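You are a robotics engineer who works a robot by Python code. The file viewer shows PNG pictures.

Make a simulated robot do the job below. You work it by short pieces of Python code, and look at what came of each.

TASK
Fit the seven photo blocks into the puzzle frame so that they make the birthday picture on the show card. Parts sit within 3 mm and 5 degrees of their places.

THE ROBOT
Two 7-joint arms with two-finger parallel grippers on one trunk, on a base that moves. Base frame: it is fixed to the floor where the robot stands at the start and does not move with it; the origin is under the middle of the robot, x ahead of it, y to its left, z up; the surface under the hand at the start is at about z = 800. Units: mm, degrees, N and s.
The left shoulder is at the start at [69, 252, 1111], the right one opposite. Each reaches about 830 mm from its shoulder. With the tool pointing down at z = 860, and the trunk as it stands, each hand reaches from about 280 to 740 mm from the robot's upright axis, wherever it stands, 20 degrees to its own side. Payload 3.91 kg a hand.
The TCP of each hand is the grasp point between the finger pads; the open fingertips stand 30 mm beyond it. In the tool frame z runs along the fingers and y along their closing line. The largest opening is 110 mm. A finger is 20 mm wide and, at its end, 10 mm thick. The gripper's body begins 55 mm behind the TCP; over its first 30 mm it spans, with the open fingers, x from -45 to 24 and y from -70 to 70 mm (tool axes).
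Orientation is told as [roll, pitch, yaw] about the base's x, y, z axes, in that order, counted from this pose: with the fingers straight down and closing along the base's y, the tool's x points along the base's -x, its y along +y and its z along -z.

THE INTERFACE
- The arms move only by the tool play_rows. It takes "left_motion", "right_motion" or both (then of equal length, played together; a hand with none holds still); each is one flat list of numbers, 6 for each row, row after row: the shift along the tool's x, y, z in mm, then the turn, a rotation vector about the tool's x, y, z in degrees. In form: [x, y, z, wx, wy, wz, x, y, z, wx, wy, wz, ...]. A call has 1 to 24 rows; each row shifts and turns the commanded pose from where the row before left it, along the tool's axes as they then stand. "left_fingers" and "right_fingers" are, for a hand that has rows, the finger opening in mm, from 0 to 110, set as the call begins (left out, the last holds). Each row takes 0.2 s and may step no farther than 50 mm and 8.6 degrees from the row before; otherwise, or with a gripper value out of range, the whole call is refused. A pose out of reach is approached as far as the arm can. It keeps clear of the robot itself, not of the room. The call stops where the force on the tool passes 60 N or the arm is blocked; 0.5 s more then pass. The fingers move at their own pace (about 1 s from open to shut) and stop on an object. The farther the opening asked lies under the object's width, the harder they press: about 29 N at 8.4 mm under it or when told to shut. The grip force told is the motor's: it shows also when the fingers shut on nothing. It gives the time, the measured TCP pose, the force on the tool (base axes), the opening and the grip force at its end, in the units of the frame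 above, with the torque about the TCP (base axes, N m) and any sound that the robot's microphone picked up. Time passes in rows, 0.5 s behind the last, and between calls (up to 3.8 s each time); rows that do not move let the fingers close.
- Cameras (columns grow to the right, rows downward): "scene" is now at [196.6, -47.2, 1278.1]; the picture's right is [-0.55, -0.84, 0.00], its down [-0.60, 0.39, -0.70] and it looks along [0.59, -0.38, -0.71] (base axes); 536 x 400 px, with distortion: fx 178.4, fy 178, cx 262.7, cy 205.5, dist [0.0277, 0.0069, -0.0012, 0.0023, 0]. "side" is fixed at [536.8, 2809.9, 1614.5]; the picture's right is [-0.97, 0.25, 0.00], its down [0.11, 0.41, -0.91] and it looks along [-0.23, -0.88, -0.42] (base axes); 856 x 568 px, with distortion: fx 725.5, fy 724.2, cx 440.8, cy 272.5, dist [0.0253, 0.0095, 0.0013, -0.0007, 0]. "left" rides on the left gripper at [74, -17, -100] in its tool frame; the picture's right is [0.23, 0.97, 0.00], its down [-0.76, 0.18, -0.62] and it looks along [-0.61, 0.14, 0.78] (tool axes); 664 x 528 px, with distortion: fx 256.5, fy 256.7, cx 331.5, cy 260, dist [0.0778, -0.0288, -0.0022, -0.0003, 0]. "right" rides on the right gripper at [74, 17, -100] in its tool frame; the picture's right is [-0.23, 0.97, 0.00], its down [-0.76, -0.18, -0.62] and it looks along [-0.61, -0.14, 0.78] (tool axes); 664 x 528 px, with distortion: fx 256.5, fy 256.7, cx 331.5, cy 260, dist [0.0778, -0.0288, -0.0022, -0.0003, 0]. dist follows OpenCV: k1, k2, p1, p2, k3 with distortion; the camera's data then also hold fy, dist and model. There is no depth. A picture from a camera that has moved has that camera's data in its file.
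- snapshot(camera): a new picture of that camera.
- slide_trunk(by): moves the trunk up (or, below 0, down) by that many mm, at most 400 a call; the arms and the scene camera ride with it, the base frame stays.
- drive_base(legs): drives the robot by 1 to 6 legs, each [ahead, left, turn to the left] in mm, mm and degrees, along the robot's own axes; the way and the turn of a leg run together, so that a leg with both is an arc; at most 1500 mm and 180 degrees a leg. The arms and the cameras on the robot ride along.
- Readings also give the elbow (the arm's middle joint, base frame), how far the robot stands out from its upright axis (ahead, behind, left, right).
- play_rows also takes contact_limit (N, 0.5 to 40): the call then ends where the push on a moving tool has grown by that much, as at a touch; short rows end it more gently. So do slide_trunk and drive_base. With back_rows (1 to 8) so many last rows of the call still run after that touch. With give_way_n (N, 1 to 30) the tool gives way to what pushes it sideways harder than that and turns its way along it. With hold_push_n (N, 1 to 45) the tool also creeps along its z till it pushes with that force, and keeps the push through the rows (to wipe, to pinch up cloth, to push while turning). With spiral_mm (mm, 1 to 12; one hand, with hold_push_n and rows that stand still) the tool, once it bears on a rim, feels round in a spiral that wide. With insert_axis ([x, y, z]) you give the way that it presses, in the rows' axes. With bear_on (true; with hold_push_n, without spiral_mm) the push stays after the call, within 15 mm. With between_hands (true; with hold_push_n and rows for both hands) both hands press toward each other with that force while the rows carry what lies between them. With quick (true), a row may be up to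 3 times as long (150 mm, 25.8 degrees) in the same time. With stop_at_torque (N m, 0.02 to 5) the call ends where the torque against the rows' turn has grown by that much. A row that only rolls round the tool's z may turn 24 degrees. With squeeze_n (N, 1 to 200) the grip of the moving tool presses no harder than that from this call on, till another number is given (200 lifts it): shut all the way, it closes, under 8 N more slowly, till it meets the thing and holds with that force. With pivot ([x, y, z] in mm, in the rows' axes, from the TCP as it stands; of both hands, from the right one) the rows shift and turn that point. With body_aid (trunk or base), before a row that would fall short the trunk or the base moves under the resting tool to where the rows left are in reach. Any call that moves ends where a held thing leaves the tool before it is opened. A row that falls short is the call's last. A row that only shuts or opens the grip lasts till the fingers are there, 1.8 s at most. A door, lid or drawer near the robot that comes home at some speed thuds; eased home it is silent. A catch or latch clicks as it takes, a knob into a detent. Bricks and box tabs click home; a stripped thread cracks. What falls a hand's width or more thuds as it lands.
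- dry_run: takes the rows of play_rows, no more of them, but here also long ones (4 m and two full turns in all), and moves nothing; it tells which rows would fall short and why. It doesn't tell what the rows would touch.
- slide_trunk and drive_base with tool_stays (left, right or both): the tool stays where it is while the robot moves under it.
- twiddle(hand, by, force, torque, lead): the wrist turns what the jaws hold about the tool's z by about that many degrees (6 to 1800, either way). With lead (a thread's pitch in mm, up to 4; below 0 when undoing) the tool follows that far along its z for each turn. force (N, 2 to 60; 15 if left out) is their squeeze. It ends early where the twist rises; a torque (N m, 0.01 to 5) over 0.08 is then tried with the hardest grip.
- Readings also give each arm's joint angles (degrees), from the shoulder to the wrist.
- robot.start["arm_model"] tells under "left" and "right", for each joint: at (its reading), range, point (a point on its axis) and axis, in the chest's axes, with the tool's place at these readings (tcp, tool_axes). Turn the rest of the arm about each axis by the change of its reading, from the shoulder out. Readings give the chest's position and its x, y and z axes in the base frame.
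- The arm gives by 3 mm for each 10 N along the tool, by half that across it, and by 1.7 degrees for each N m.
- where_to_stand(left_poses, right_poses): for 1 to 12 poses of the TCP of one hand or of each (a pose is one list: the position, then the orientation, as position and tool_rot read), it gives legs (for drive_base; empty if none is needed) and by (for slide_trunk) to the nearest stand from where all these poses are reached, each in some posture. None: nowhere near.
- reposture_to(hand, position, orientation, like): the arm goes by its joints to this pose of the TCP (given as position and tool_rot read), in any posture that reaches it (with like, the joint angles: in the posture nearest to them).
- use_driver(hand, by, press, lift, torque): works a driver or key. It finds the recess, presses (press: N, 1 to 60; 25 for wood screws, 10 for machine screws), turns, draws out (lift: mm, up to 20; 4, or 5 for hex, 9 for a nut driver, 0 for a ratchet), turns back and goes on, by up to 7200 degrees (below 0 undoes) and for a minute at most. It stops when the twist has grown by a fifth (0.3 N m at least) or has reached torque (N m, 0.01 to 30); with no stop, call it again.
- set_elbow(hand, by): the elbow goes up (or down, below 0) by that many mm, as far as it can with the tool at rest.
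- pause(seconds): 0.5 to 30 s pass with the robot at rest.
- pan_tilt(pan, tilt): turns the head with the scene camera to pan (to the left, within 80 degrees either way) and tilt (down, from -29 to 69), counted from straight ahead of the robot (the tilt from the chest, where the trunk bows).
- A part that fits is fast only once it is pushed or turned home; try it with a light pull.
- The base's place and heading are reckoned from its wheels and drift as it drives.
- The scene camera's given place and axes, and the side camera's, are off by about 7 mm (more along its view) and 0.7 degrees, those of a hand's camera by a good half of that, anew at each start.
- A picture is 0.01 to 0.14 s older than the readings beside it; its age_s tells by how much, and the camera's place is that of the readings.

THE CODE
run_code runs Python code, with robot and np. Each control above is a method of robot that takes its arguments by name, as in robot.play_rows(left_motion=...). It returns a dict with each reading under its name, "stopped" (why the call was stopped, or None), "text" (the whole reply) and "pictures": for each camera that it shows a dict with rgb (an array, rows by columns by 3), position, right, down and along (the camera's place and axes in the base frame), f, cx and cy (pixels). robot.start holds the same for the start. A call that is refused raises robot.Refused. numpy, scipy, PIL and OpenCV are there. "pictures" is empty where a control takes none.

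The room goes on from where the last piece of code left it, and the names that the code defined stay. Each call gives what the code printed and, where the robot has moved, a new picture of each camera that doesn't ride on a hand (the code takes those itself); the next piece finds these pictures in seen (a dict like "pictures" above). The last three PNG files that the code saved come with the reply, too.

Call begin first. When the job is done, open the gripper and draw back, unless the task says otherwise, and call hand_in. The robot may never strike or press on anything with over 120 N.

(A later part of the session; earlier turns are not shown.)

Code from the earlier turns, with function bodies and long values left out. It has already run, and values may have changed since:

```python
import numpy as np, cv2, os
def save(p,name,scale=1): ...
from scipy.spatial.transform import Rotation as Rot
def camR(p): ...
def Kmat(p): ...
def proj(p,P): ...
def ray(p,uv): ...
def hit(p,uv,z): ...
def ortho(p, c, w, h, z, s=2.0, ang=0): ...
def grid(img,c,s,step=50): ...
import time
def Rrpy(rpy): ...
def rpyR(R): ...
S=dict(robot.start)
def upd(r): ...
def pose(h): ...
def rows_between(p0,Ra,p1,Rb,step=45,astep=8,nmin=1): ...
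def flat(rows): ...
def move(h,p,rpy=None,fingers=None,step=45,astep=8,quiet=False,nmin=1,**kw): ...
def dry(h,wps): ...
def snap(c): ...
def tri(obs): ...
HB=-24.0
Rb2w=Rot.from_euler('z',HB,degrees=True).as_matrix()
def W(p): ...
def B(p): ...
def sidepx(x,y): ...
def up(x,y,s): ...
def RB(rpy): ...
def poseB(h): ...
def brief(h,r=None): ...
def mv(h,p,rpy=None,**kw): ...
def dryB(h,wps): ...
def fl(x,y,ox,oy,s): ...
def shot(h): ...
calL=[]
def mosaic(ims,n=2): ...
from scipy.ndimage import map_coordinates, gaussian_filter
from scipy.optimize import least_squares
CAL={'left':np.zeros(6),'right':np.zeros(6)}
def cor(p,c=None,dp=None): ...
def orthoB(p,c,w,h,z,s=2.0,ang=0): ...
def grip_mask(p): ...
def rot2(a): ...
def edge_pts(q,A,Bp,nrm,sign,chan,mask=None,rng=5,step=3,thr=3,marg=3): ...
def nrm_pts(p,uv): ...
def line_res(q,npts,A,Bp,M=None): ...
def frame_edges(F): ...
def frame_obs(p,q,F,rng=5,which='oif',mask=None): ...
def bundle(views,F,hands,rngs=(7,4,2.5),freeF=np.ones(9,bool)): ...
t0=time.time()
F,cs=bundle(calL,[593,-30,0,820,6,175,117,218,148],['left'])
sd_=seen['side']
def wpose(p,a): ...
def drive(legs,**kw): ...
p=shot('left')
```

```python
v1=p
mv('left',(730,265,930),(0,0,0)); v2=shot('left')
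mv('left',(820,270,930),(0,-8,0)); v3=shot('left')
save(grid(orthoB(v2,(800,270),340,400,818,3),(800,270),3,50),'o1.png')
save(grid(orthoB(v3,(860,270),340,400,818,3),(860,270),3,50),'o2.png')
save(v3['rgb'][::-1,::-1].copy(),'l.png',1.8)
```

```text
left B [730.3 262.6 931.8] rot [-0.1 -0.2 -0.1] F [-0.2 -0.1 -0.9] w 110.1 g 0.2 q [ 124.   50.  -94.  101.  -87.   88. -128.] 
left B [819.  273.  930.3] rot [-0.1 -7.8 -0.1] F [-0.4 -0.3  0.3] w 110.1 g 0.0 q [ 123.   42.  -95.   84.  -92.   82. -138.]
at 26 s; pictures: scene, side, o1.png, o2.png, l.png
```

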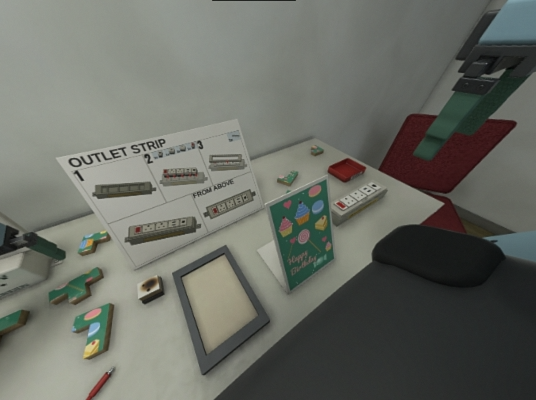

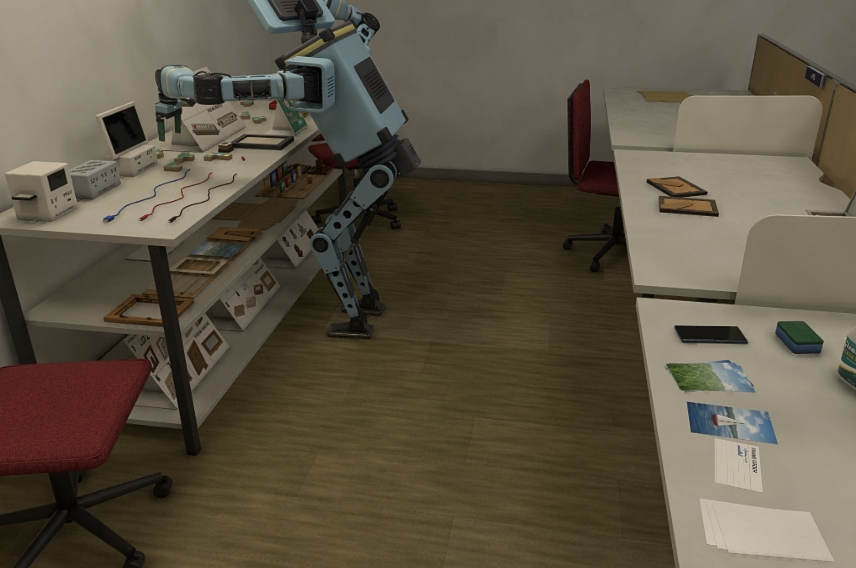

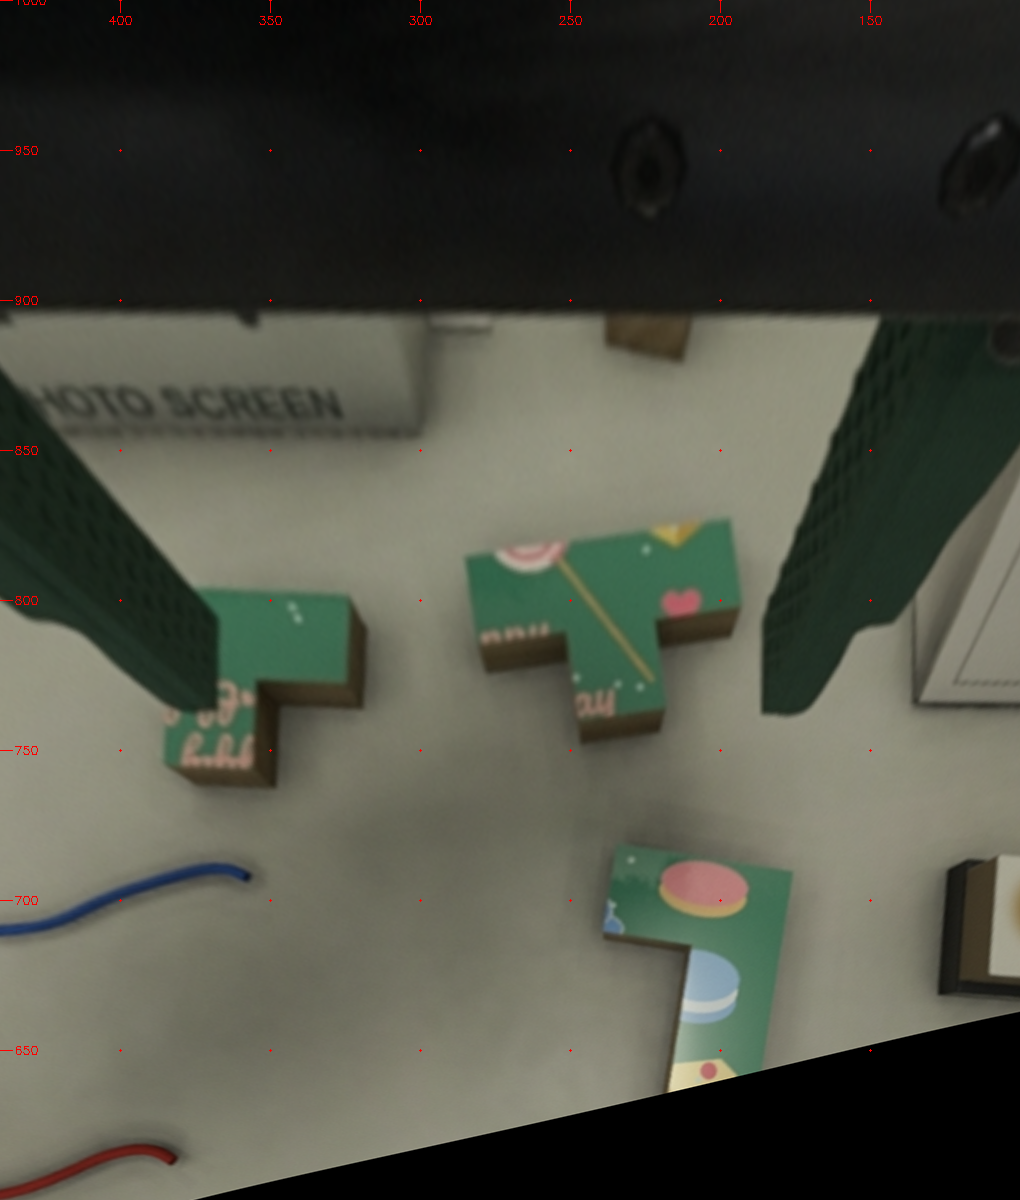

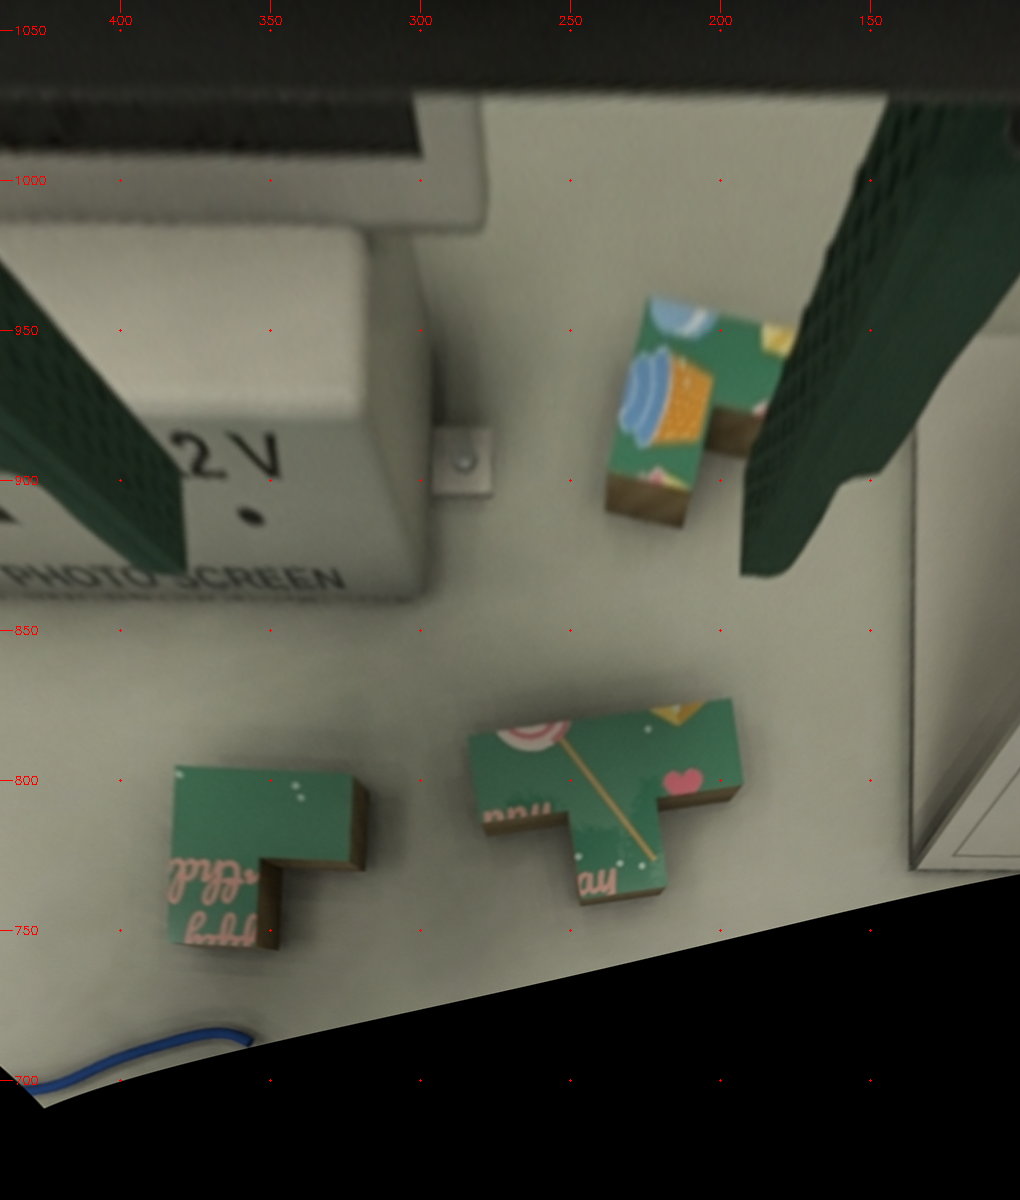

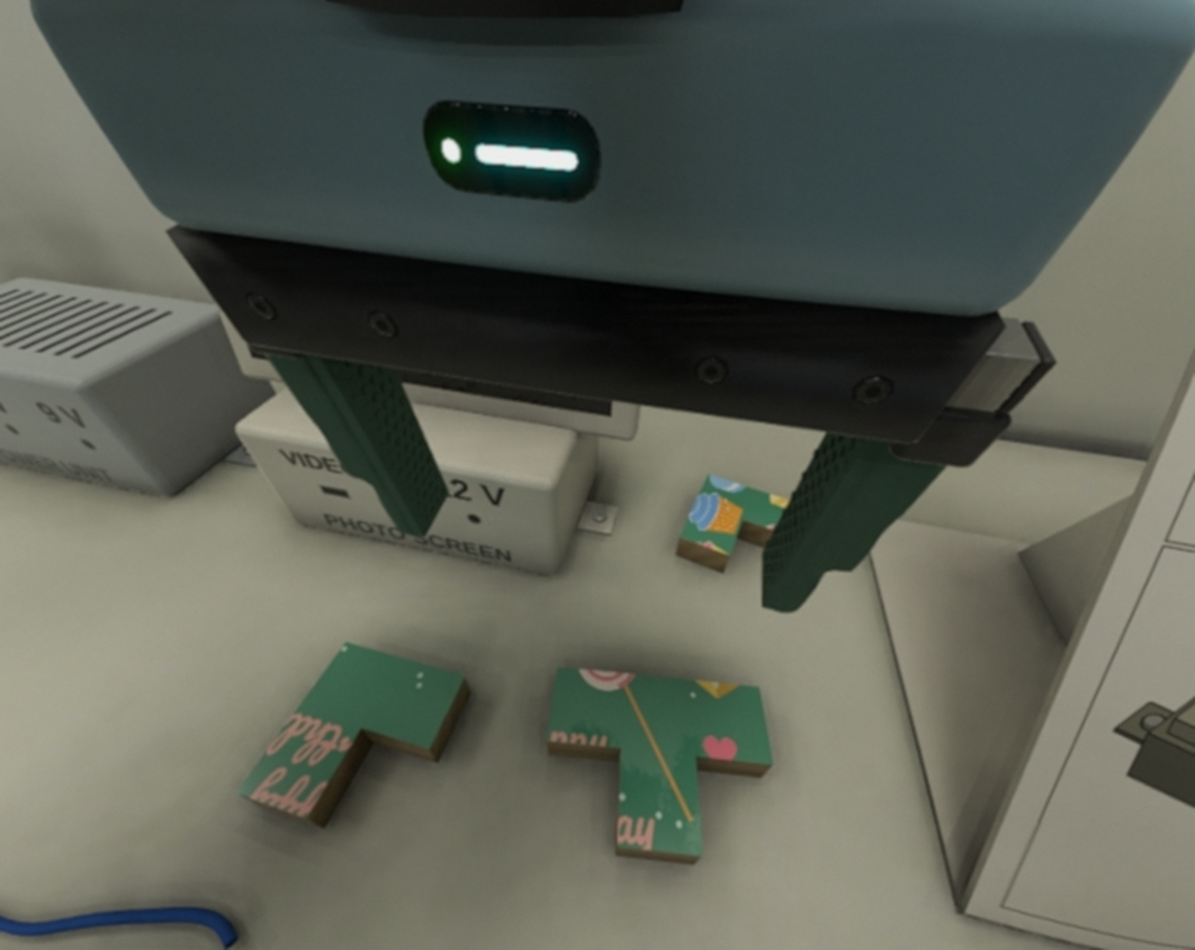

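```python
mv('left',(690,235,920),(0,0,0)); v4=shot('left')
mv('left',(600,100,1000),(0,0,0)); 
p=shot('right'); vr0=p
save(p['rgb'][::-1,::-1].copy(),'r.png',1.8)
save(grid(orthoB(p,(600,-800),1200,1000,800,1),(600,-800),1,100),'o1.png')
```

```text
left B [692.  234.6 919.9] rot [ 0.4 -0.4 -0. ] F [0.3 0.3 0. ] w 110.1 g 0.1 q [ 121.   50.  -94.  111.  -90.   87. -119.] 
left B [ 601.   100.8 1000. ] rot [-0.   0.4  0.1] F [ 0.4 -0.  -0.1] w 110.1 g 0.2 q [131.  33. -88. 122. -77.  92. -91.]
at 30 s; pictures: scene, side, r.png, o1.png
```

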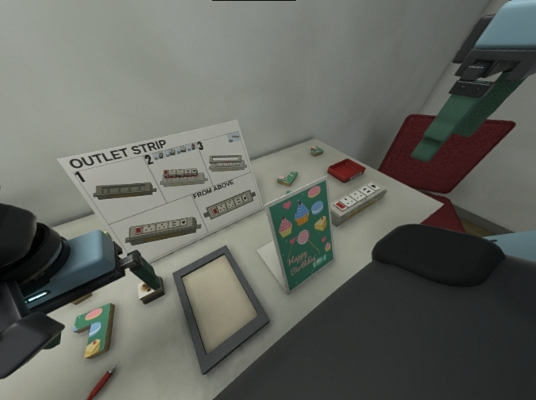

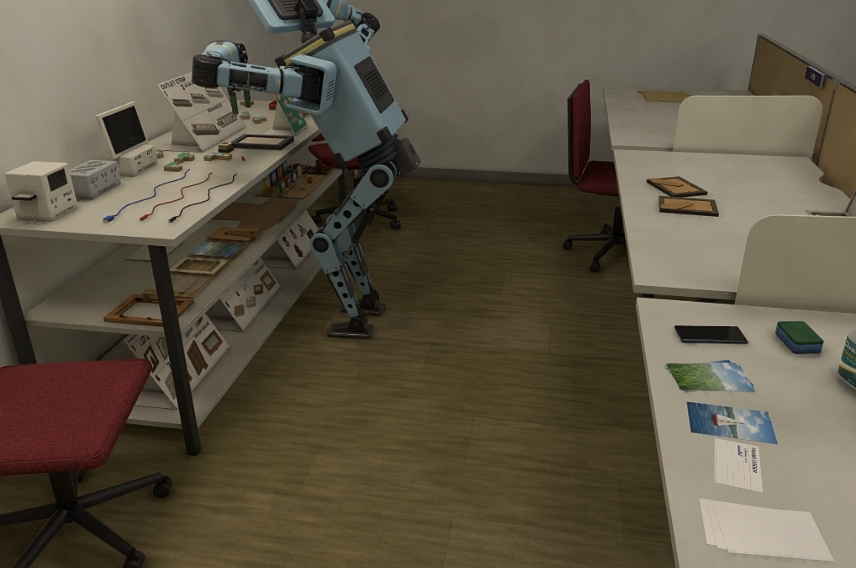

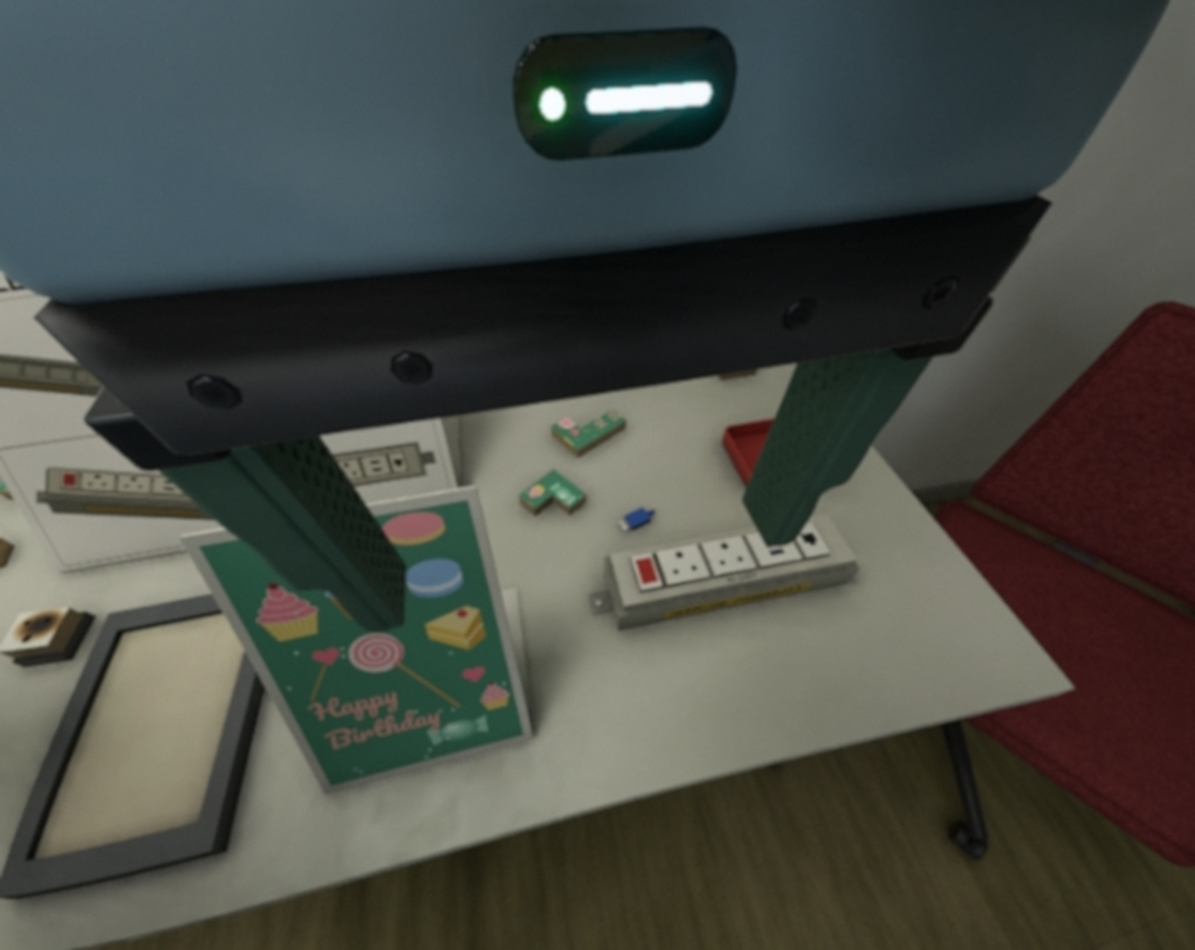

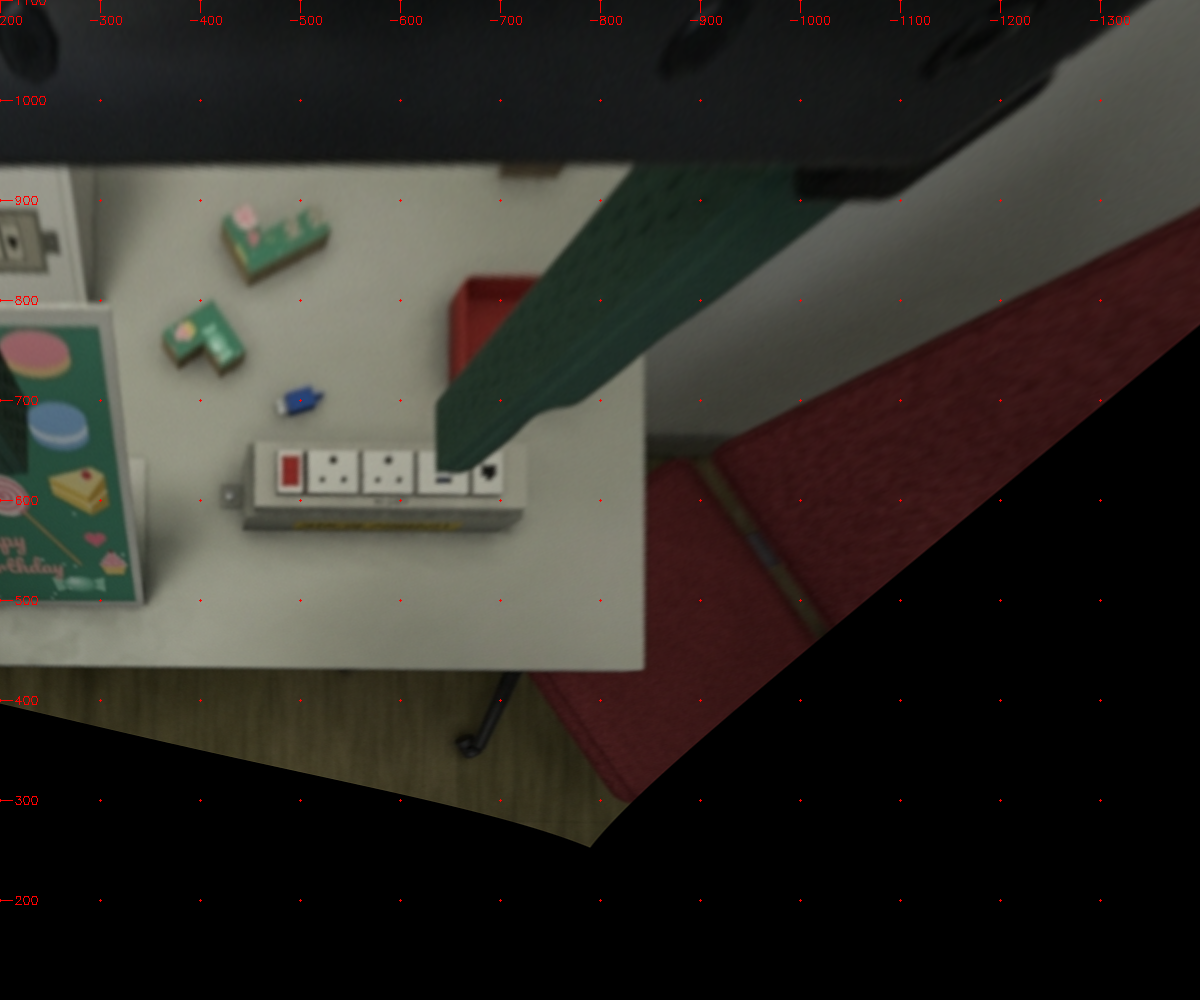

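```python
CELL=30.0
BL={'A':[(2,0),(3,0),(3,1),(3,2)],'T':[(1,3),(2,3),(3,3),(2,4)],'C':[(1,4),(1,5),(0,5)],'D':[(1,1),(2,1),(2,2)],
    'E':[(0,0),(1,0),(0,1)],'F':[(0,2),(1,2),(0,3),(0,4)],'G':[(3,4),(3,5),(2,5)]}
def bcen(n):
    c=np.array(BL[n],float); m=(c.min(0)+c.max(0))/2
    return np.array([(2.5-m[1]),(1.5-m[0])])   # in cells, picture coords (x up,y left)
def outline(n):
    cells=set(BL[n]); segs={}
    for c,r in cells:
        if (c,r-1) not in cells: segs[(c,r)]=(c+1,r)
        if (c+1,r) not in cells: segs[(c+1,r)]=(c+1,r+1)
        if (c,r+1) not in cells: segs[(c+1,r+1)]=(c,r+1)
        if (c-1,r) not in cells: segs[(c,r+1)]=(c,r)
    s=min(segs); pts=[s]
    while segs[pts[-1]]!=s: pts.append(segs[pts[-1]])
    P=np.array([(3-r,2-c) for c,r in pts],float)-bcen(n)
    keep=[i for i in range(len(P)) if abs((P[i]-P[i-1])[0]*(P[(i+1)%len(P)]-P[i])[1]-(P[i]-P[i-1])[1]*(P[(i+1)%len(P)]-P[i])[0])>0.1]
    return P[keep]   # clockwise seen from above
OUT={n:outline(n) for n in BL}
GEO={'cell':30.0,'e':0.3,'h':18.0}
def bpoly(n,g=None):
    g=g or GEO; P=OUT[n]; d=np.roll(P,-1,0)-P; d/=np.linalg.norm(d,axis=1)[:,None]
    N=np.c_[-d[:,1],d[:,0]]
    return P*g['cell']-g['e']*(N+np.roll(N,1,0)),N
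def bR(b): 
    return Rot.from_euler('xyz',[b[4],b[5],b[3]] if len(b)>4 else [0,0,b[3]],degrees=True).as_matrix()
def block_edges(n,b,g=None):
    g=g or GEO; P,N=bpoly(n,g); R=bR(b); out={}
    for nm,z in(('t',0),('b',-g['h'])):
        X=np.c_[P,np.full(len(P),z)]@R.T+b[:3]
        for k in range(len(P)): out[nm+str(k)]=(X[k],X[(k+1)%len(P)],R@np.r_[N[k],0])
    return out
def chans(p):
    im=p['rgb'].astype(float)
    return im[...,1]-im[...,0], im@[.5,.5,0]
def block_obs(p,q,n,b,rng=4,bottom=True,mask=None,g=None):
    E=block_edges(n,b,g); gr,gray=chans(p); m=grip_mask(p) if mask is None else mask; obs=[]
    for k in range(len(OUT[n])):
        A,Bp,nn=E['t%d'%k]
        obs.append(('t%d'%k,edge_pts(q,A,Bp,nn,-1,gr,m,rng,step=1.5,thr=5,marg=2.5)))
        A2,B2,_=E['b%d'%k]
        if bottom and (q['position']-A)@nn>30:
            obs.append(('b%d'%k,edge_pts(q,A2,B2,nn,1,gray,m,min(rng,3),step=1.5,thr=4,marg=4)))
    return [(k,nrm_pts(p,o)) for k,o in obs if len(o)>2]
def fitblock(views,n,b,rngs=(8,4,2.5),geo=False,fixz=False,bottom=False,verb=True,masks=None):
    b=np.array(b,float); g=dict(GEO); qs=[cor(p) for p in views]
    for rng in rngs:
        obs=[block_obs(p,q,n,b,rng,bottom,None if masks is None else masks[i],g) for i,(p,q) in enumerate(zip(views,qs))]
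        z0=b[2]
        def un(x):
            g2=dict(g)
            if geo: g2['e'],g2['h']=x[-2:]
            return x[:len(b)],g2
        def res(x):
            b2,g2=un(x); E=block_edges(n,b2,g2)
            r=[line_res(q,pts,E[k][0],E[k][1])/0.25 for q,ob in zip(qs,obs) for k,pts in ob]
            r.append([(b2[2]-z0)*(100 if fixz else 0.01)])
            return np.concatenate(r)
        sol=least_squares(res,np.r_[b,[g['e'],g['h']] if geo else []],loss='cauchy',f_scale=max(1.5,rng/1.5))
        b,g=un(sol.x)
    if verb:
        E=block_edges(n,b,g)
        for q,ob in zip(qs,obs): print('  ',{k:(round(float(np.median(line_res(q,pts,E[k][0],E[k][1]))),2),len(pts)) for k,pts in ob})
        print(n,b.round(2),{k:round(float(v),2) for k,v in g.items()} if geo else '')
    return b
def overlay(p,items,s=3,crop=None,q=None):
    q=cor(p) if q is None else q
    im=cv2.resize(p['rgb'],None,fx=s,fy=s,interpolation=cv2.INTER_CUBIC); allp=[]
    for E,col in items:
        for k,(A,Bp,nn) in E.items():
            uv=(proj(q,A+np.linspace(0,1,12)[:,None]*(Bp-A))+.5)*s-.5
            if uv.min()<-2000: continue
            allp.append(uv); cv2.polylines(im,[(uv*16).round().astype(np.int32)],False,col,1,cv2.LINE_AA,4)
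    if crop:
        a=np.vstack(allp); x0,y0=np.maximum(a.min(0)-crop,0).astype(int); x1,y1=(a.max(0)+crop).astype(int); im=im[y0:y1,x0:x1]
    return im[::-1,::-1].copy()
def top(E): return {k:v for k,v in E.items() if k[0]=='t'}
BP={}
BP['T']=fitblock([v2,v3,v4],'T',[791,236,818,8],geo=True,bottom=True)
BP['C']=fitblock([v3],'C',[774,352,818,178],geo=True,bottom=True,fixz=True)
BP['A']=fitblock([v1,v2,v4],'A',[670,212,818,-9],geo=True,bottom=True)
BP['D']=fitblock([v3],'D',[926,200,818,78],geo=True,bottom=True,fixz=True)
save(overlay(v3,[(block_edges(n,BP[n]),(255,0,0)) for n in 'TCD'],4,30),'o1.png')
save(overlay(v4,[(block_edges(n,BP[n]),(255,0,0)) for n in 'TA'],4,30),'o2.png')
```

```text
{'t0': (-0.07, 35), 't1': (0.24, 17), 't2': (0.25, 8), 'b2': (0.19, 13), 't3': (0.34, 9), 't4': (0.14, 5), 'b4': (-0.02, 15), 't5': (-0.25, 4), 'b6': (0.03, 14), 't7': (-0.64, 16)}
   {'t0': (-0.06, 22), 't1': (-0.29, 17), 't2': (0.04, 8), 'b2': (0.06, 13), 't3': (-0.1, 13), 't4': (-0.09, 14), 'b4': (-0.03, 15), 't5': (0.42, 7), 'b6': (0.03, 14), 't7': (0.01, 16)}
   {'t0': (0.16, 34), 't1': (-0.01, 17), 't2': (0.13, 8), 'b2': (-0.21, 13), 't3': (0.42, 4), 't4': (-0.01, 10), 'b4': (-0.04, 15), 'b6': (-0.0, 12), 't7': (0.05, 16)}
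T [792.15 236.03 816.45   8.38] {'cell': 30.0, 'e': 0.25, 'h': 17.36}
   {'t1': (0.11, 6), 'b1': (0.12, 15), 't2': (0.01, 9), 't3': (0.04, 23), 't4': (0.02, 34), 'b5': (-1.35, 11)}
C [775.73 354.97 818.   177.26] {'cell': 30.0, 'e': 2.15, 'h': 25.21}
   {'t0': (-0.62, 24), 't1': (0.18, 28), 'b1': (-0.65, 21), 't3': (-0.28, 16), 't4': (0.81, 12), 'b4': (0.71, 10), 't5': (0.04, 17)}
   {'t0': (0.16, 31), 't1': (0.02, 43), 't3': (0.02, 22), 't4': (-0.13, 17), 'b4': (0.02, 15), 't5': (-0.27, 17)}
   {'t0': (0.19, 26), 't1': (-0.08, 49), 't3': (0.11, 21), 't4': (0.34, 8), 'b4': (-0.56, 3), 't5': (0.1, 11)}
A [670.52 211.53 815.93  -8.96] {'cell': 30.0, 'e': 0.09, 'h': 18.6}
   {'t0': (-0.03, 37), 't1': (0.22, 22), 't3': (-0.01, 8), 'b3': (-0.06, 7), 't4': (-0.56, 16), 't5': (0.87, 13), 'b5': (0.04, 15)}
D [925.38 201.91 818.    76.79] {'cell': 30.0, 'e': 0.36, 'h': 17.78}
at 30 s; pictures: o1.png, o2.png
```

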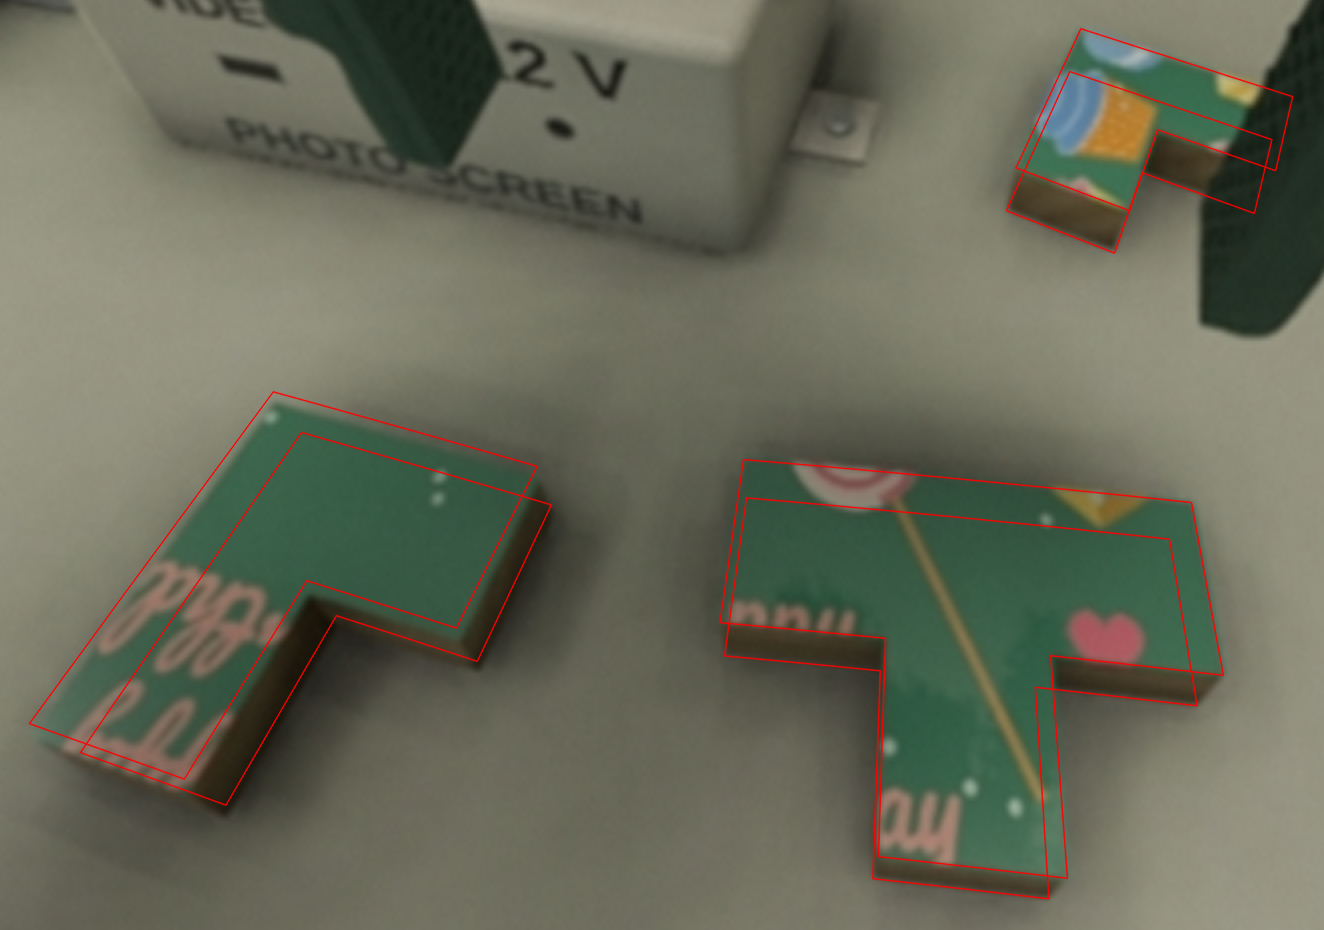

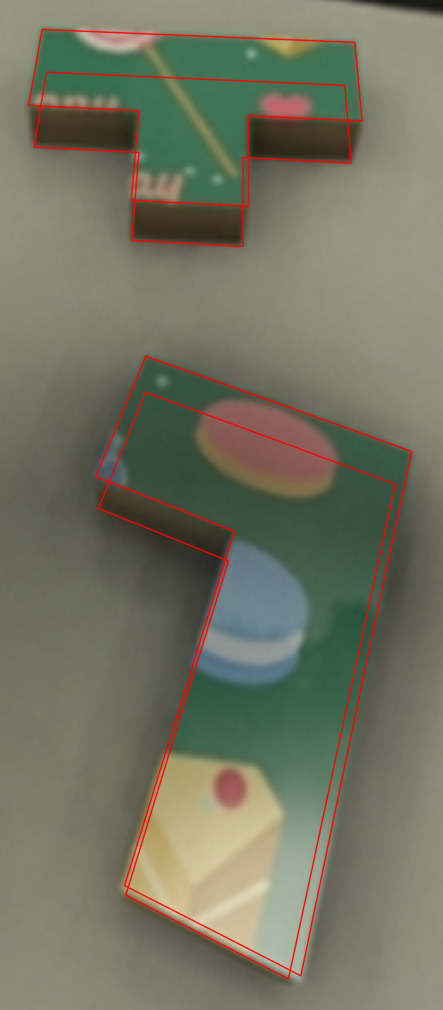

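```python
def toolcam(p,c=None):
    """camera in the tool frame"""
    q=cor(p,c); tp=B(p['tp']); tR=Rb2w.T@p['tR']; r=dict(q)
    r['position']=tR.T@(q['position']-tp)
    for k in('right','down','along'): r[k]=tR.T@q[k]
    return r
def finger_edges(w):
    E={}
    for s in(-1,1):
        y0=s*w/2;y1=s*(w/2+10)
        pts=[np.array(x,float) for x in[(10,y0,30),(-10,y0,30),(-10,y1,30),(10,y1,30)]]
        for k in range(4):
            E['%d_%d'%(s,k)]=(pts[k],pts[(k+1)%4],None); E['%d_v%d'%(s,k)]=(pts[k],pts[k]-[0,0,70],None)
    return E
for p in (v2,v3,v4): print(toolcam(p,np.zeros(6))['position'],toolcam(p,np.zeros(6))['along'])
p=calL[3]
a=overlay(p,[(finger_edges(110),(255,0,0))],3,30,q=toolcam(p))
b=overlay(p,[(finger_edges(110),(255,255,0))],3,30,q=toolcam(p,np.zeros(6)))
save((np.clip((mosaic([a,b],1)/255.)**0.6,0,1)*255).astype(np.uint8),'o1.png')
```

```text
[  74.19061244  -15.9898852  -100.03182792] [-0.60614009  0.14025452  0.7828939 ]
[ 74.05548433 -18.63742087 -99.13562318] [-0.60732731  0.14129848  0.78178532]
[  74.37522577  -17.29020824 -100.34482792] [-0.60498174  0.14043189  0.7837576 ]
at 30 s; pictures: o1.png
```

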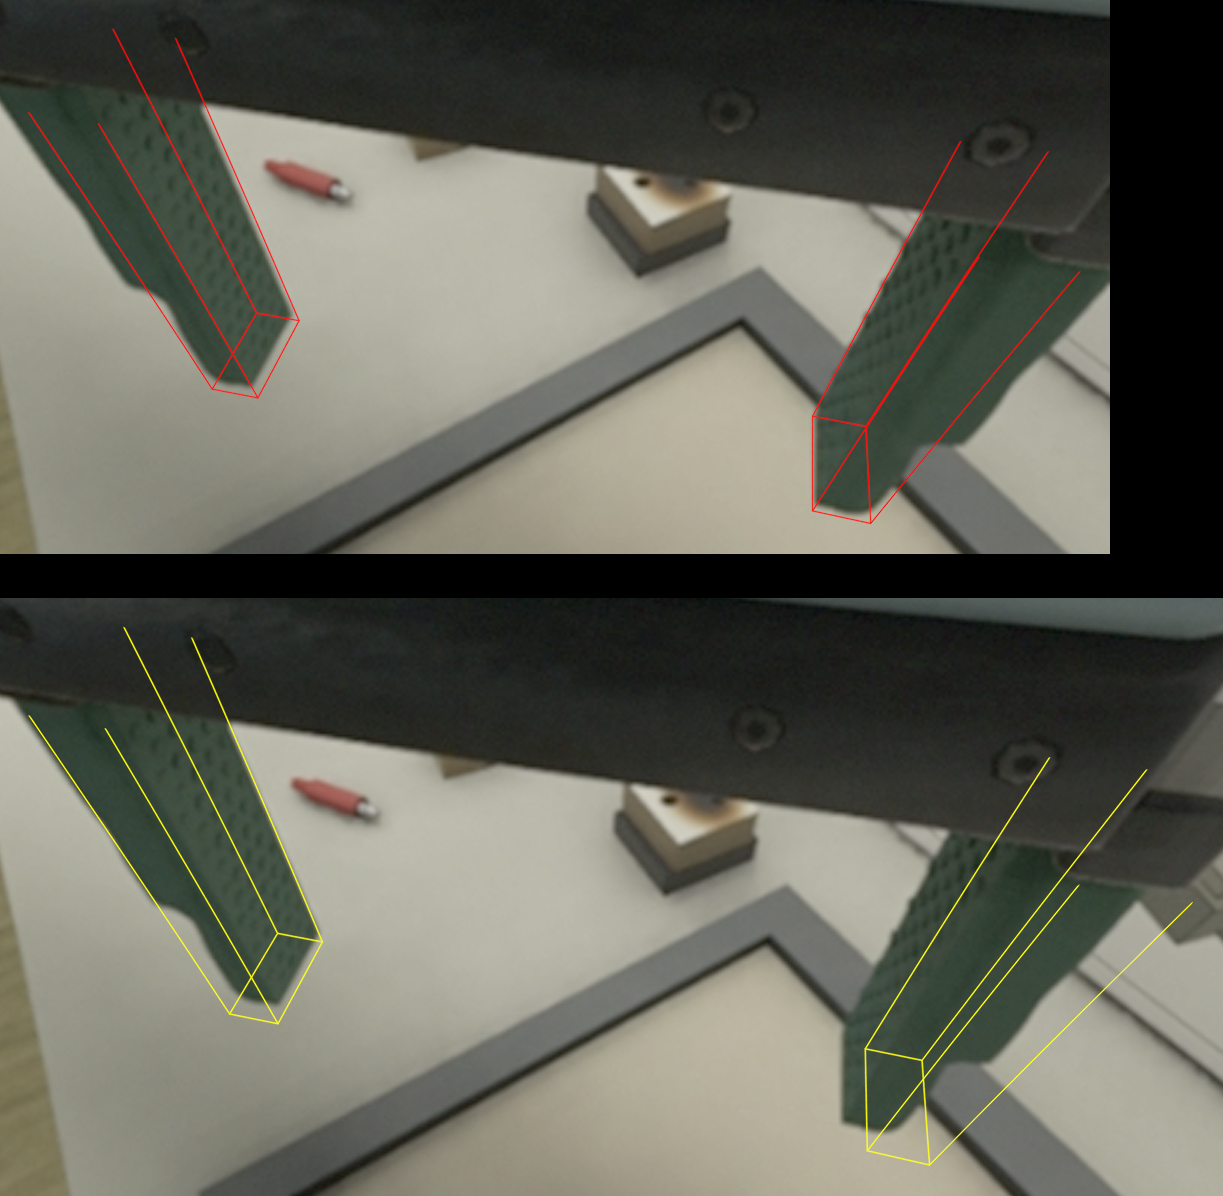

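```python
def finger_mask(p,w=None,dil=3):
    w=p.get('width',110) if w is None else w
    q=toolcam(p); m=np.zeros((528,664),np.uint8)
    for s in(-1,1):
        for (za,zb,th) in((30,12,10),(12,-55,17)):
            P=np.array([(x,s*(w/2+y),z) for x in(-10.5,10.5) for y in(0,th) for z in(za,zb)],float)
            cv2.fillConvexPoly(m,cv2.convexHull(proj(q,P).round().astype(np.int32)),1)
    yy,xx=np.mgrid[:528,:664]
    if p['hand']=='left': m|=(yy>278+(xx-150)*0.13).astype(np.uint8)
    else: m|=(yy>326+(xx-150)*-0.127).astype(np.uint8)
    return cv2.dilate(m,np.ones((2*dil+1,2*dil+1)))>0
grip_mask=finger_mask
print(S['left_position'],S['left_tool_rot'])
for i in range(3):
    r=robot.snapshot(camera='left'); print(r.keys() if i==0 else '',r['pictures']['left']['position'],r['pictures']['left']['along'])
    r=upd(robot.pause(seconds=0.5)); print(S['left_position'],S['left_tool_rot'],S['robot x, y, heading'],S['chest position'],S['left_joint angles'])
for i in range(3):
    r=upd(robot.play_rows(left_motion=[0]*6)); print(S['left_position'],S['left_tool_rot'],S['robot x, y, heading'],S['chest position'],S['left_joint angles'])
```

```text
[590.0, -152.4, 1000.0] [0.0, 0.4, -23.9]
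dict_keys(['stopped', 'text', 'taken', 'pictures']) [ 515.  -139.1 1101.4] [ 0.6053 -0.1164 -0.7875]
[589.8, -152.5, 999.9] [-0.1, 0.4, -24.0] [193.7, -83.3, -23.8] [238.5, -105.5, 1121.2] [130.8, 32.7, -88.3, 121.5, -76.7, 91.5, -90.9]
 [ 514.8 -139.1 1101.4] [ 0.6053 -0.1166 -0.7875]
[589.8, -152.5, 1000.0] [-0.1, 0.4, -24.0] [193.7, -83.3, -23.8] [238.5, -105.5, 1121.2] [130.8, 32.7, -88.3, 121.5, -76.7, 91.5, -90.9]
 [ 514.8 -139.1 1101.4] [ 0.6053 -0.1166 -0.7875]
[589.8, -152.5, 1000.0] [-0.1, 0.4, -24.0] [193.7, -83.3, -23.8] [238.5, -105.5, 1121.2] [130.8, 32.7, -88.3, 121.5, -76.7, 91.5, -90.9]
[589.8, -152.5, 1000.0] [-0.1, 0.4, -24.0] [193.7, -83.3, -23.8] [238.5, -105.5, 1121.2] [130.8, 32.7, -88.3, 121.5, -76.7, 91.5, -90.9]
[589.8, -152.5, 1000.0] [-0.1, 0.4, -24.0] [193.7, -83.3, -23.8] [238.5, -105.5, 1121.2] [130.8, 32.7, -88.3, 121.5, -76.7, 91.5, -90.9]
[589.8, -152.5, 1000.0] [-0.1, 0.4, -24.0] [193.7, -83.3, -23.8] [238.5, -105.5, 1121.2] [130.8, 32.7, -88.3, 121.5, -76.7, 91.5, -90.9]
at 33 s; pictures: scene, side
```

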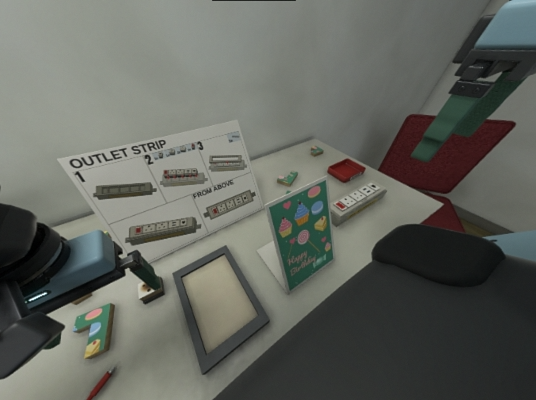

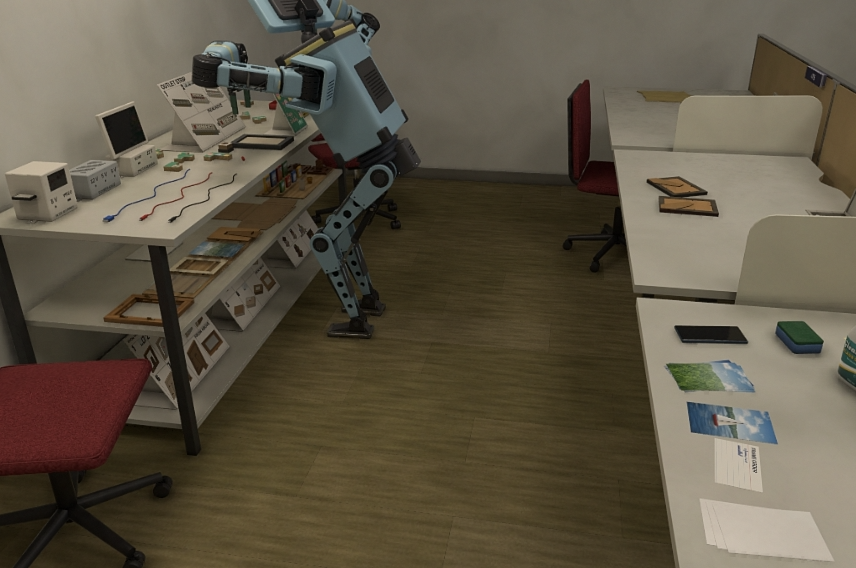

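```python
q=toolcam(v3)
for n_,xy in {'barlo1':(252,350),'barlo2':(918,440),'barup1':(170,230),'barup2':(1002,318),'blue1':(32,10),'blue2':(1190,55)}.items():
    d=ray(q,fl(*xy,0,0,1.8))[0]; print(n_,(q['position']+d*(24-q['position'][0])/d[0]).round(1))
print('card BL',tri([(cor(calL[0]),(141,17)),(cor(calL[1]),(754-664,9)),(cor(calL[2]),(93,503-360)),(cor(calL[7]),(802-664,1113-1080))]))
print('card base far-left',tri([(cor(calL[0]),(175,193)),(cor(calL[1]),(808-664,222)),(cor(calL[6]),(163,1217-1080)),(cor(calL[7]),(815-664,1302-1080))]))
CMD={h:pose(h) for h in('left','right')}
def sync(h,gain=1.0):
    p,R=pose(h); pc,Rc=CMD[h]; rv=Rot.from_matrix(R@Rc.T).as_rotvec()
    if np.linalg.norm(p-pc)>4 or np.degrees(np.linalg.norm(rv))>1.2: gain=1.0
    CMD[h]=(pc+gain*(p-pc),Rot.from_rotvec(gain*rv).as_matrix()@Rc)
def move(h,p,rpy=None,fingers=None,step=45,astep=8,quiet=False,nmin=1,gain=0.3,tail=0,**kw):
    p0,Ra=CMD[h]; Rb=Ra if rpy is None else (Rrpy(rpy) if np.shape(rpy)==(3,) else rpy); p=np.array(p,float)
    rows=rows_between(p0,Ra,p,Rb,step,astep,nmin)+[[0]*6]*tail
    for i in range(0,len(rows),24):
        a={h+'_motion':flat(rows[i:i+24])}
        if fingers is not None and i==0: a[h+'_fingers']=fingers
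        r=upd(robot.play_rows(**a,**kw))
        if r['stopped']: break
    CMD[h]=(p,Rb); sync(h,1.0 if r['stopped'] else gain)
    if not quiet or r['stopped']: brief(h,r)
    return r
def cmdB(h): p,R=CMD[h]; return B(p),rpyR(Rb2w.T@R)
def rel(h,d,dyaw=0,**kw):
    p,R=CMD[h]; kw.setdefault('gain',0.15)
    return move(h,p+W(d),Rot.from_euler('z',dyaw,degrees=True).as_matrix()@R,**kw)
def drive(legs,**kw):
    r=upd(robot.drive_base(legs=legs,**kw)); x,y,hd=S['robot x, y, heading']
    for h in CMD: sync(h)
    print('base B',B([x,y,0])[:2].round(1),'hd',round(hd-HB,1),'stop',r['stopped'],'out',S['stands out'],'trunk',S['trunk travel left (down, up)']); return r
def baseB(): x,y,hd=S['robot x, y, heading']; return np.r_[B([x,y,0])[:2],hd-HB]
def legto(u,v):
    b=baseB(); d=rot2(-b[2])@(np.array([u,v])-b[:2]); return [float(d[0]),float(d[1]),0.]
mv('left',(530,230,1180),(0,0,0))
print(B(S['left_elbow']),B(S['right_elbow']))
```

```text
barlo1 [ 24.   52.9 -54.2]
barlo2 [ 24.  -56.1 -56. ]
barup1 [ 24.   52.3 -74.4]
barup2 [ 24.  -55.1 -74.9]
blue1 [ 24.   52.  -98.3]
blue2 [ 24.  -55.2 -97.4]
card BL (array([ 497.8367564 , -181.47859176,  795.68401043]), [array([1.9, 0.8]), array([-1.4,  1.4]), array([-1.1, -2.3]), array([-1.5,  0.4])])
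card base far-left (array([ 644.91534358, -177.67388995,  801.31764148]), [array([-0.1,  0.3]), array([0.1, 1.1]), array([-0.5, -1. ]), array([ 0.5, -0.4])])
left B [ 527.3  230.2 1182.4] rot [-0.3 -0.4  0.1] F [-0.7  0.4  0.1] w 110.1 g 0.2 q [150.  53. -72. 122. -48. 112. -98.] 
[ 467.00758432  497.78485934 1235.        ] [ 260.84054449 -570.86003569 1212.6       ]
at 34 s; pictures: scene, side
```

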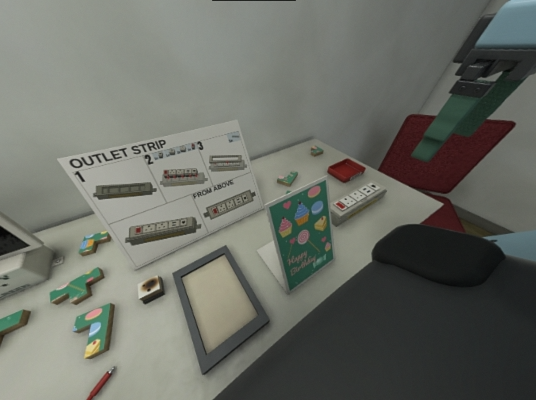

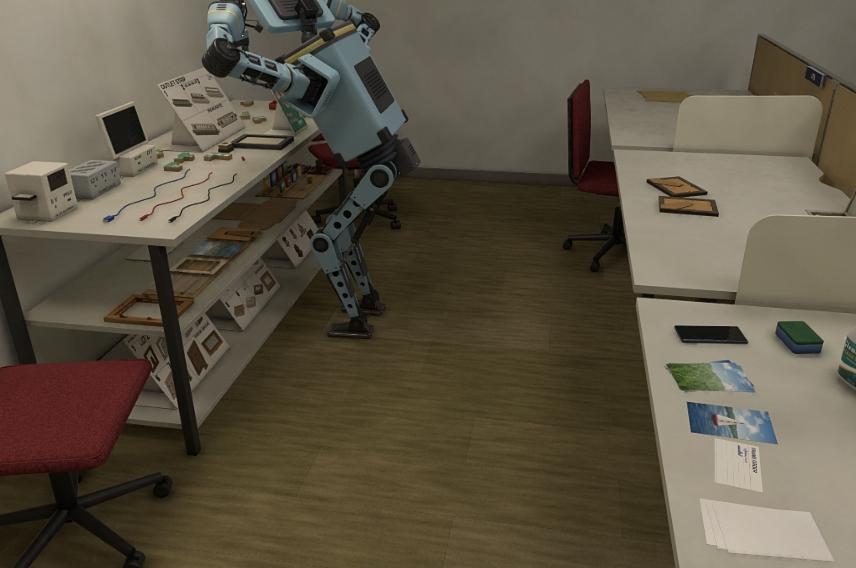

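```python
r=drive([legto(180,-400),[0,0,25]]); brief('left'); brief('right')
r=dryB('right',[((720,-500,1100),(0,0,0)),((800,-450,950),(0,0,0)),((950,-720,950),(0,0,0)),((950,-720,838),(0,0,0))])
```

```text
base B [ 177.6 -392.4] hd 24.8 stop None out [392.0, 299.0, 570.0, 647.0] trunk [-376.0, 138.0]
left B [ 369.9  -54.  1181.9] rot [-0.1 -0.3 24.6] F [-0.2  0.8  0.4] w 110.1 g 0.0 q [150.  53. -72. 123. -48. 112. -98.] 
right B [ 580.3 -647.2 1171.8] rot [-0.1  0.  25.1] F [-1.  -0.4 -0.2] w 109.9 g 0.0 q [  54.  106.   20.  125.  -49.  115. -136.] 
every row is in reach
at 39 s; pictures: scene, side
```

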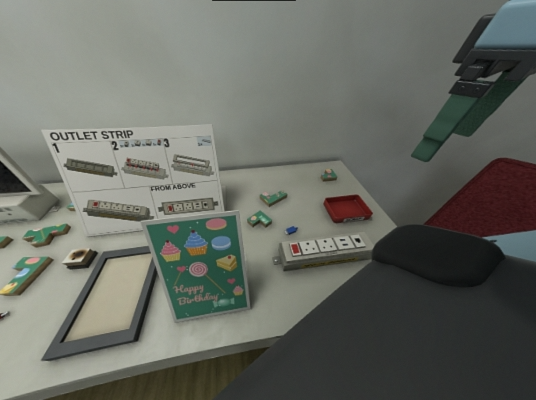

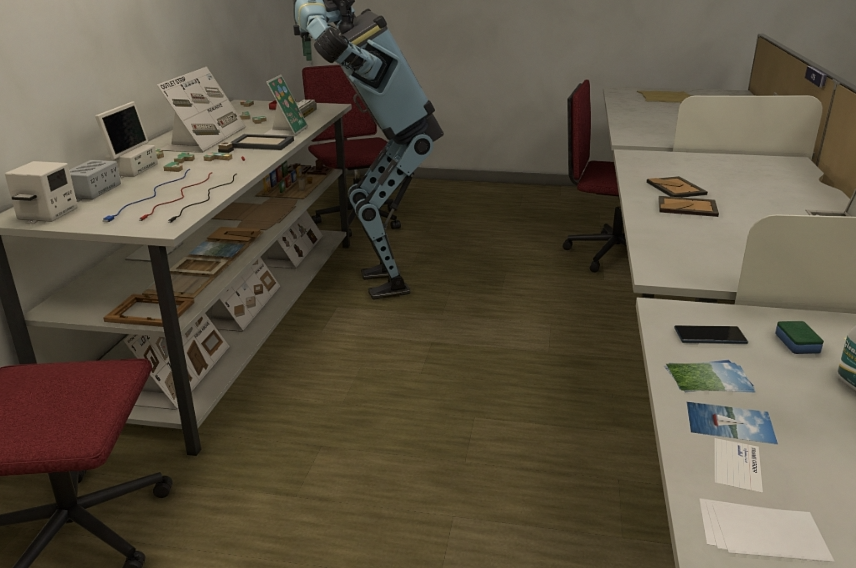

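```python
mv('right',(760,-520,1100),(0,0,0))
mv('right',(790,-460,950),(0,0,0)); w1=shot('right')
mv('right',(900,-700,950),(0,0,0)); w2=shot('right')
save(grid(orthoB(w1,(820,-450),300,260,816,3),(820,-450),3,50),'o1.png')
save(grid(orthoB(w2,(920,-700),300,260,816,3),(920,-700),3,50),'o2.png')
save(mosaic([w1['rgb'][::-1,::-1],w2['rgb'][::-1,::-1]]),'r.png')
print(B(S['right_elbow']))
```

```text
right B [ 761.5 -521.  1095.9] rot [-0.1 -0.1  0.1] F [0.6 1.  0.7] w 109.9 g 0.0 q [   4.  135.   27.  100.  -51.   79. -129.] 
right B [ 788.1 -458.4  953.7] rot [ 0.   0.1 -0.5] F [ 0.   0.4 -0.7] w 109.9 g 0.0 q [ -22.  138.   38.   98.  -63.   66. -119.] 
right B [ 903.6 -699.7  947.9] rot [0.4 0.3 0.2] F [ 0.6  0.5 -1. ] w 109.9 g 0.1 q [ -26.  122.   33.   65.  -62.   76. -161.] 
[ 611.70658317 -776.96901876 1200.9       ]
at 44 s; pictures: scene, side, o1.png, o2.png, r.png
```

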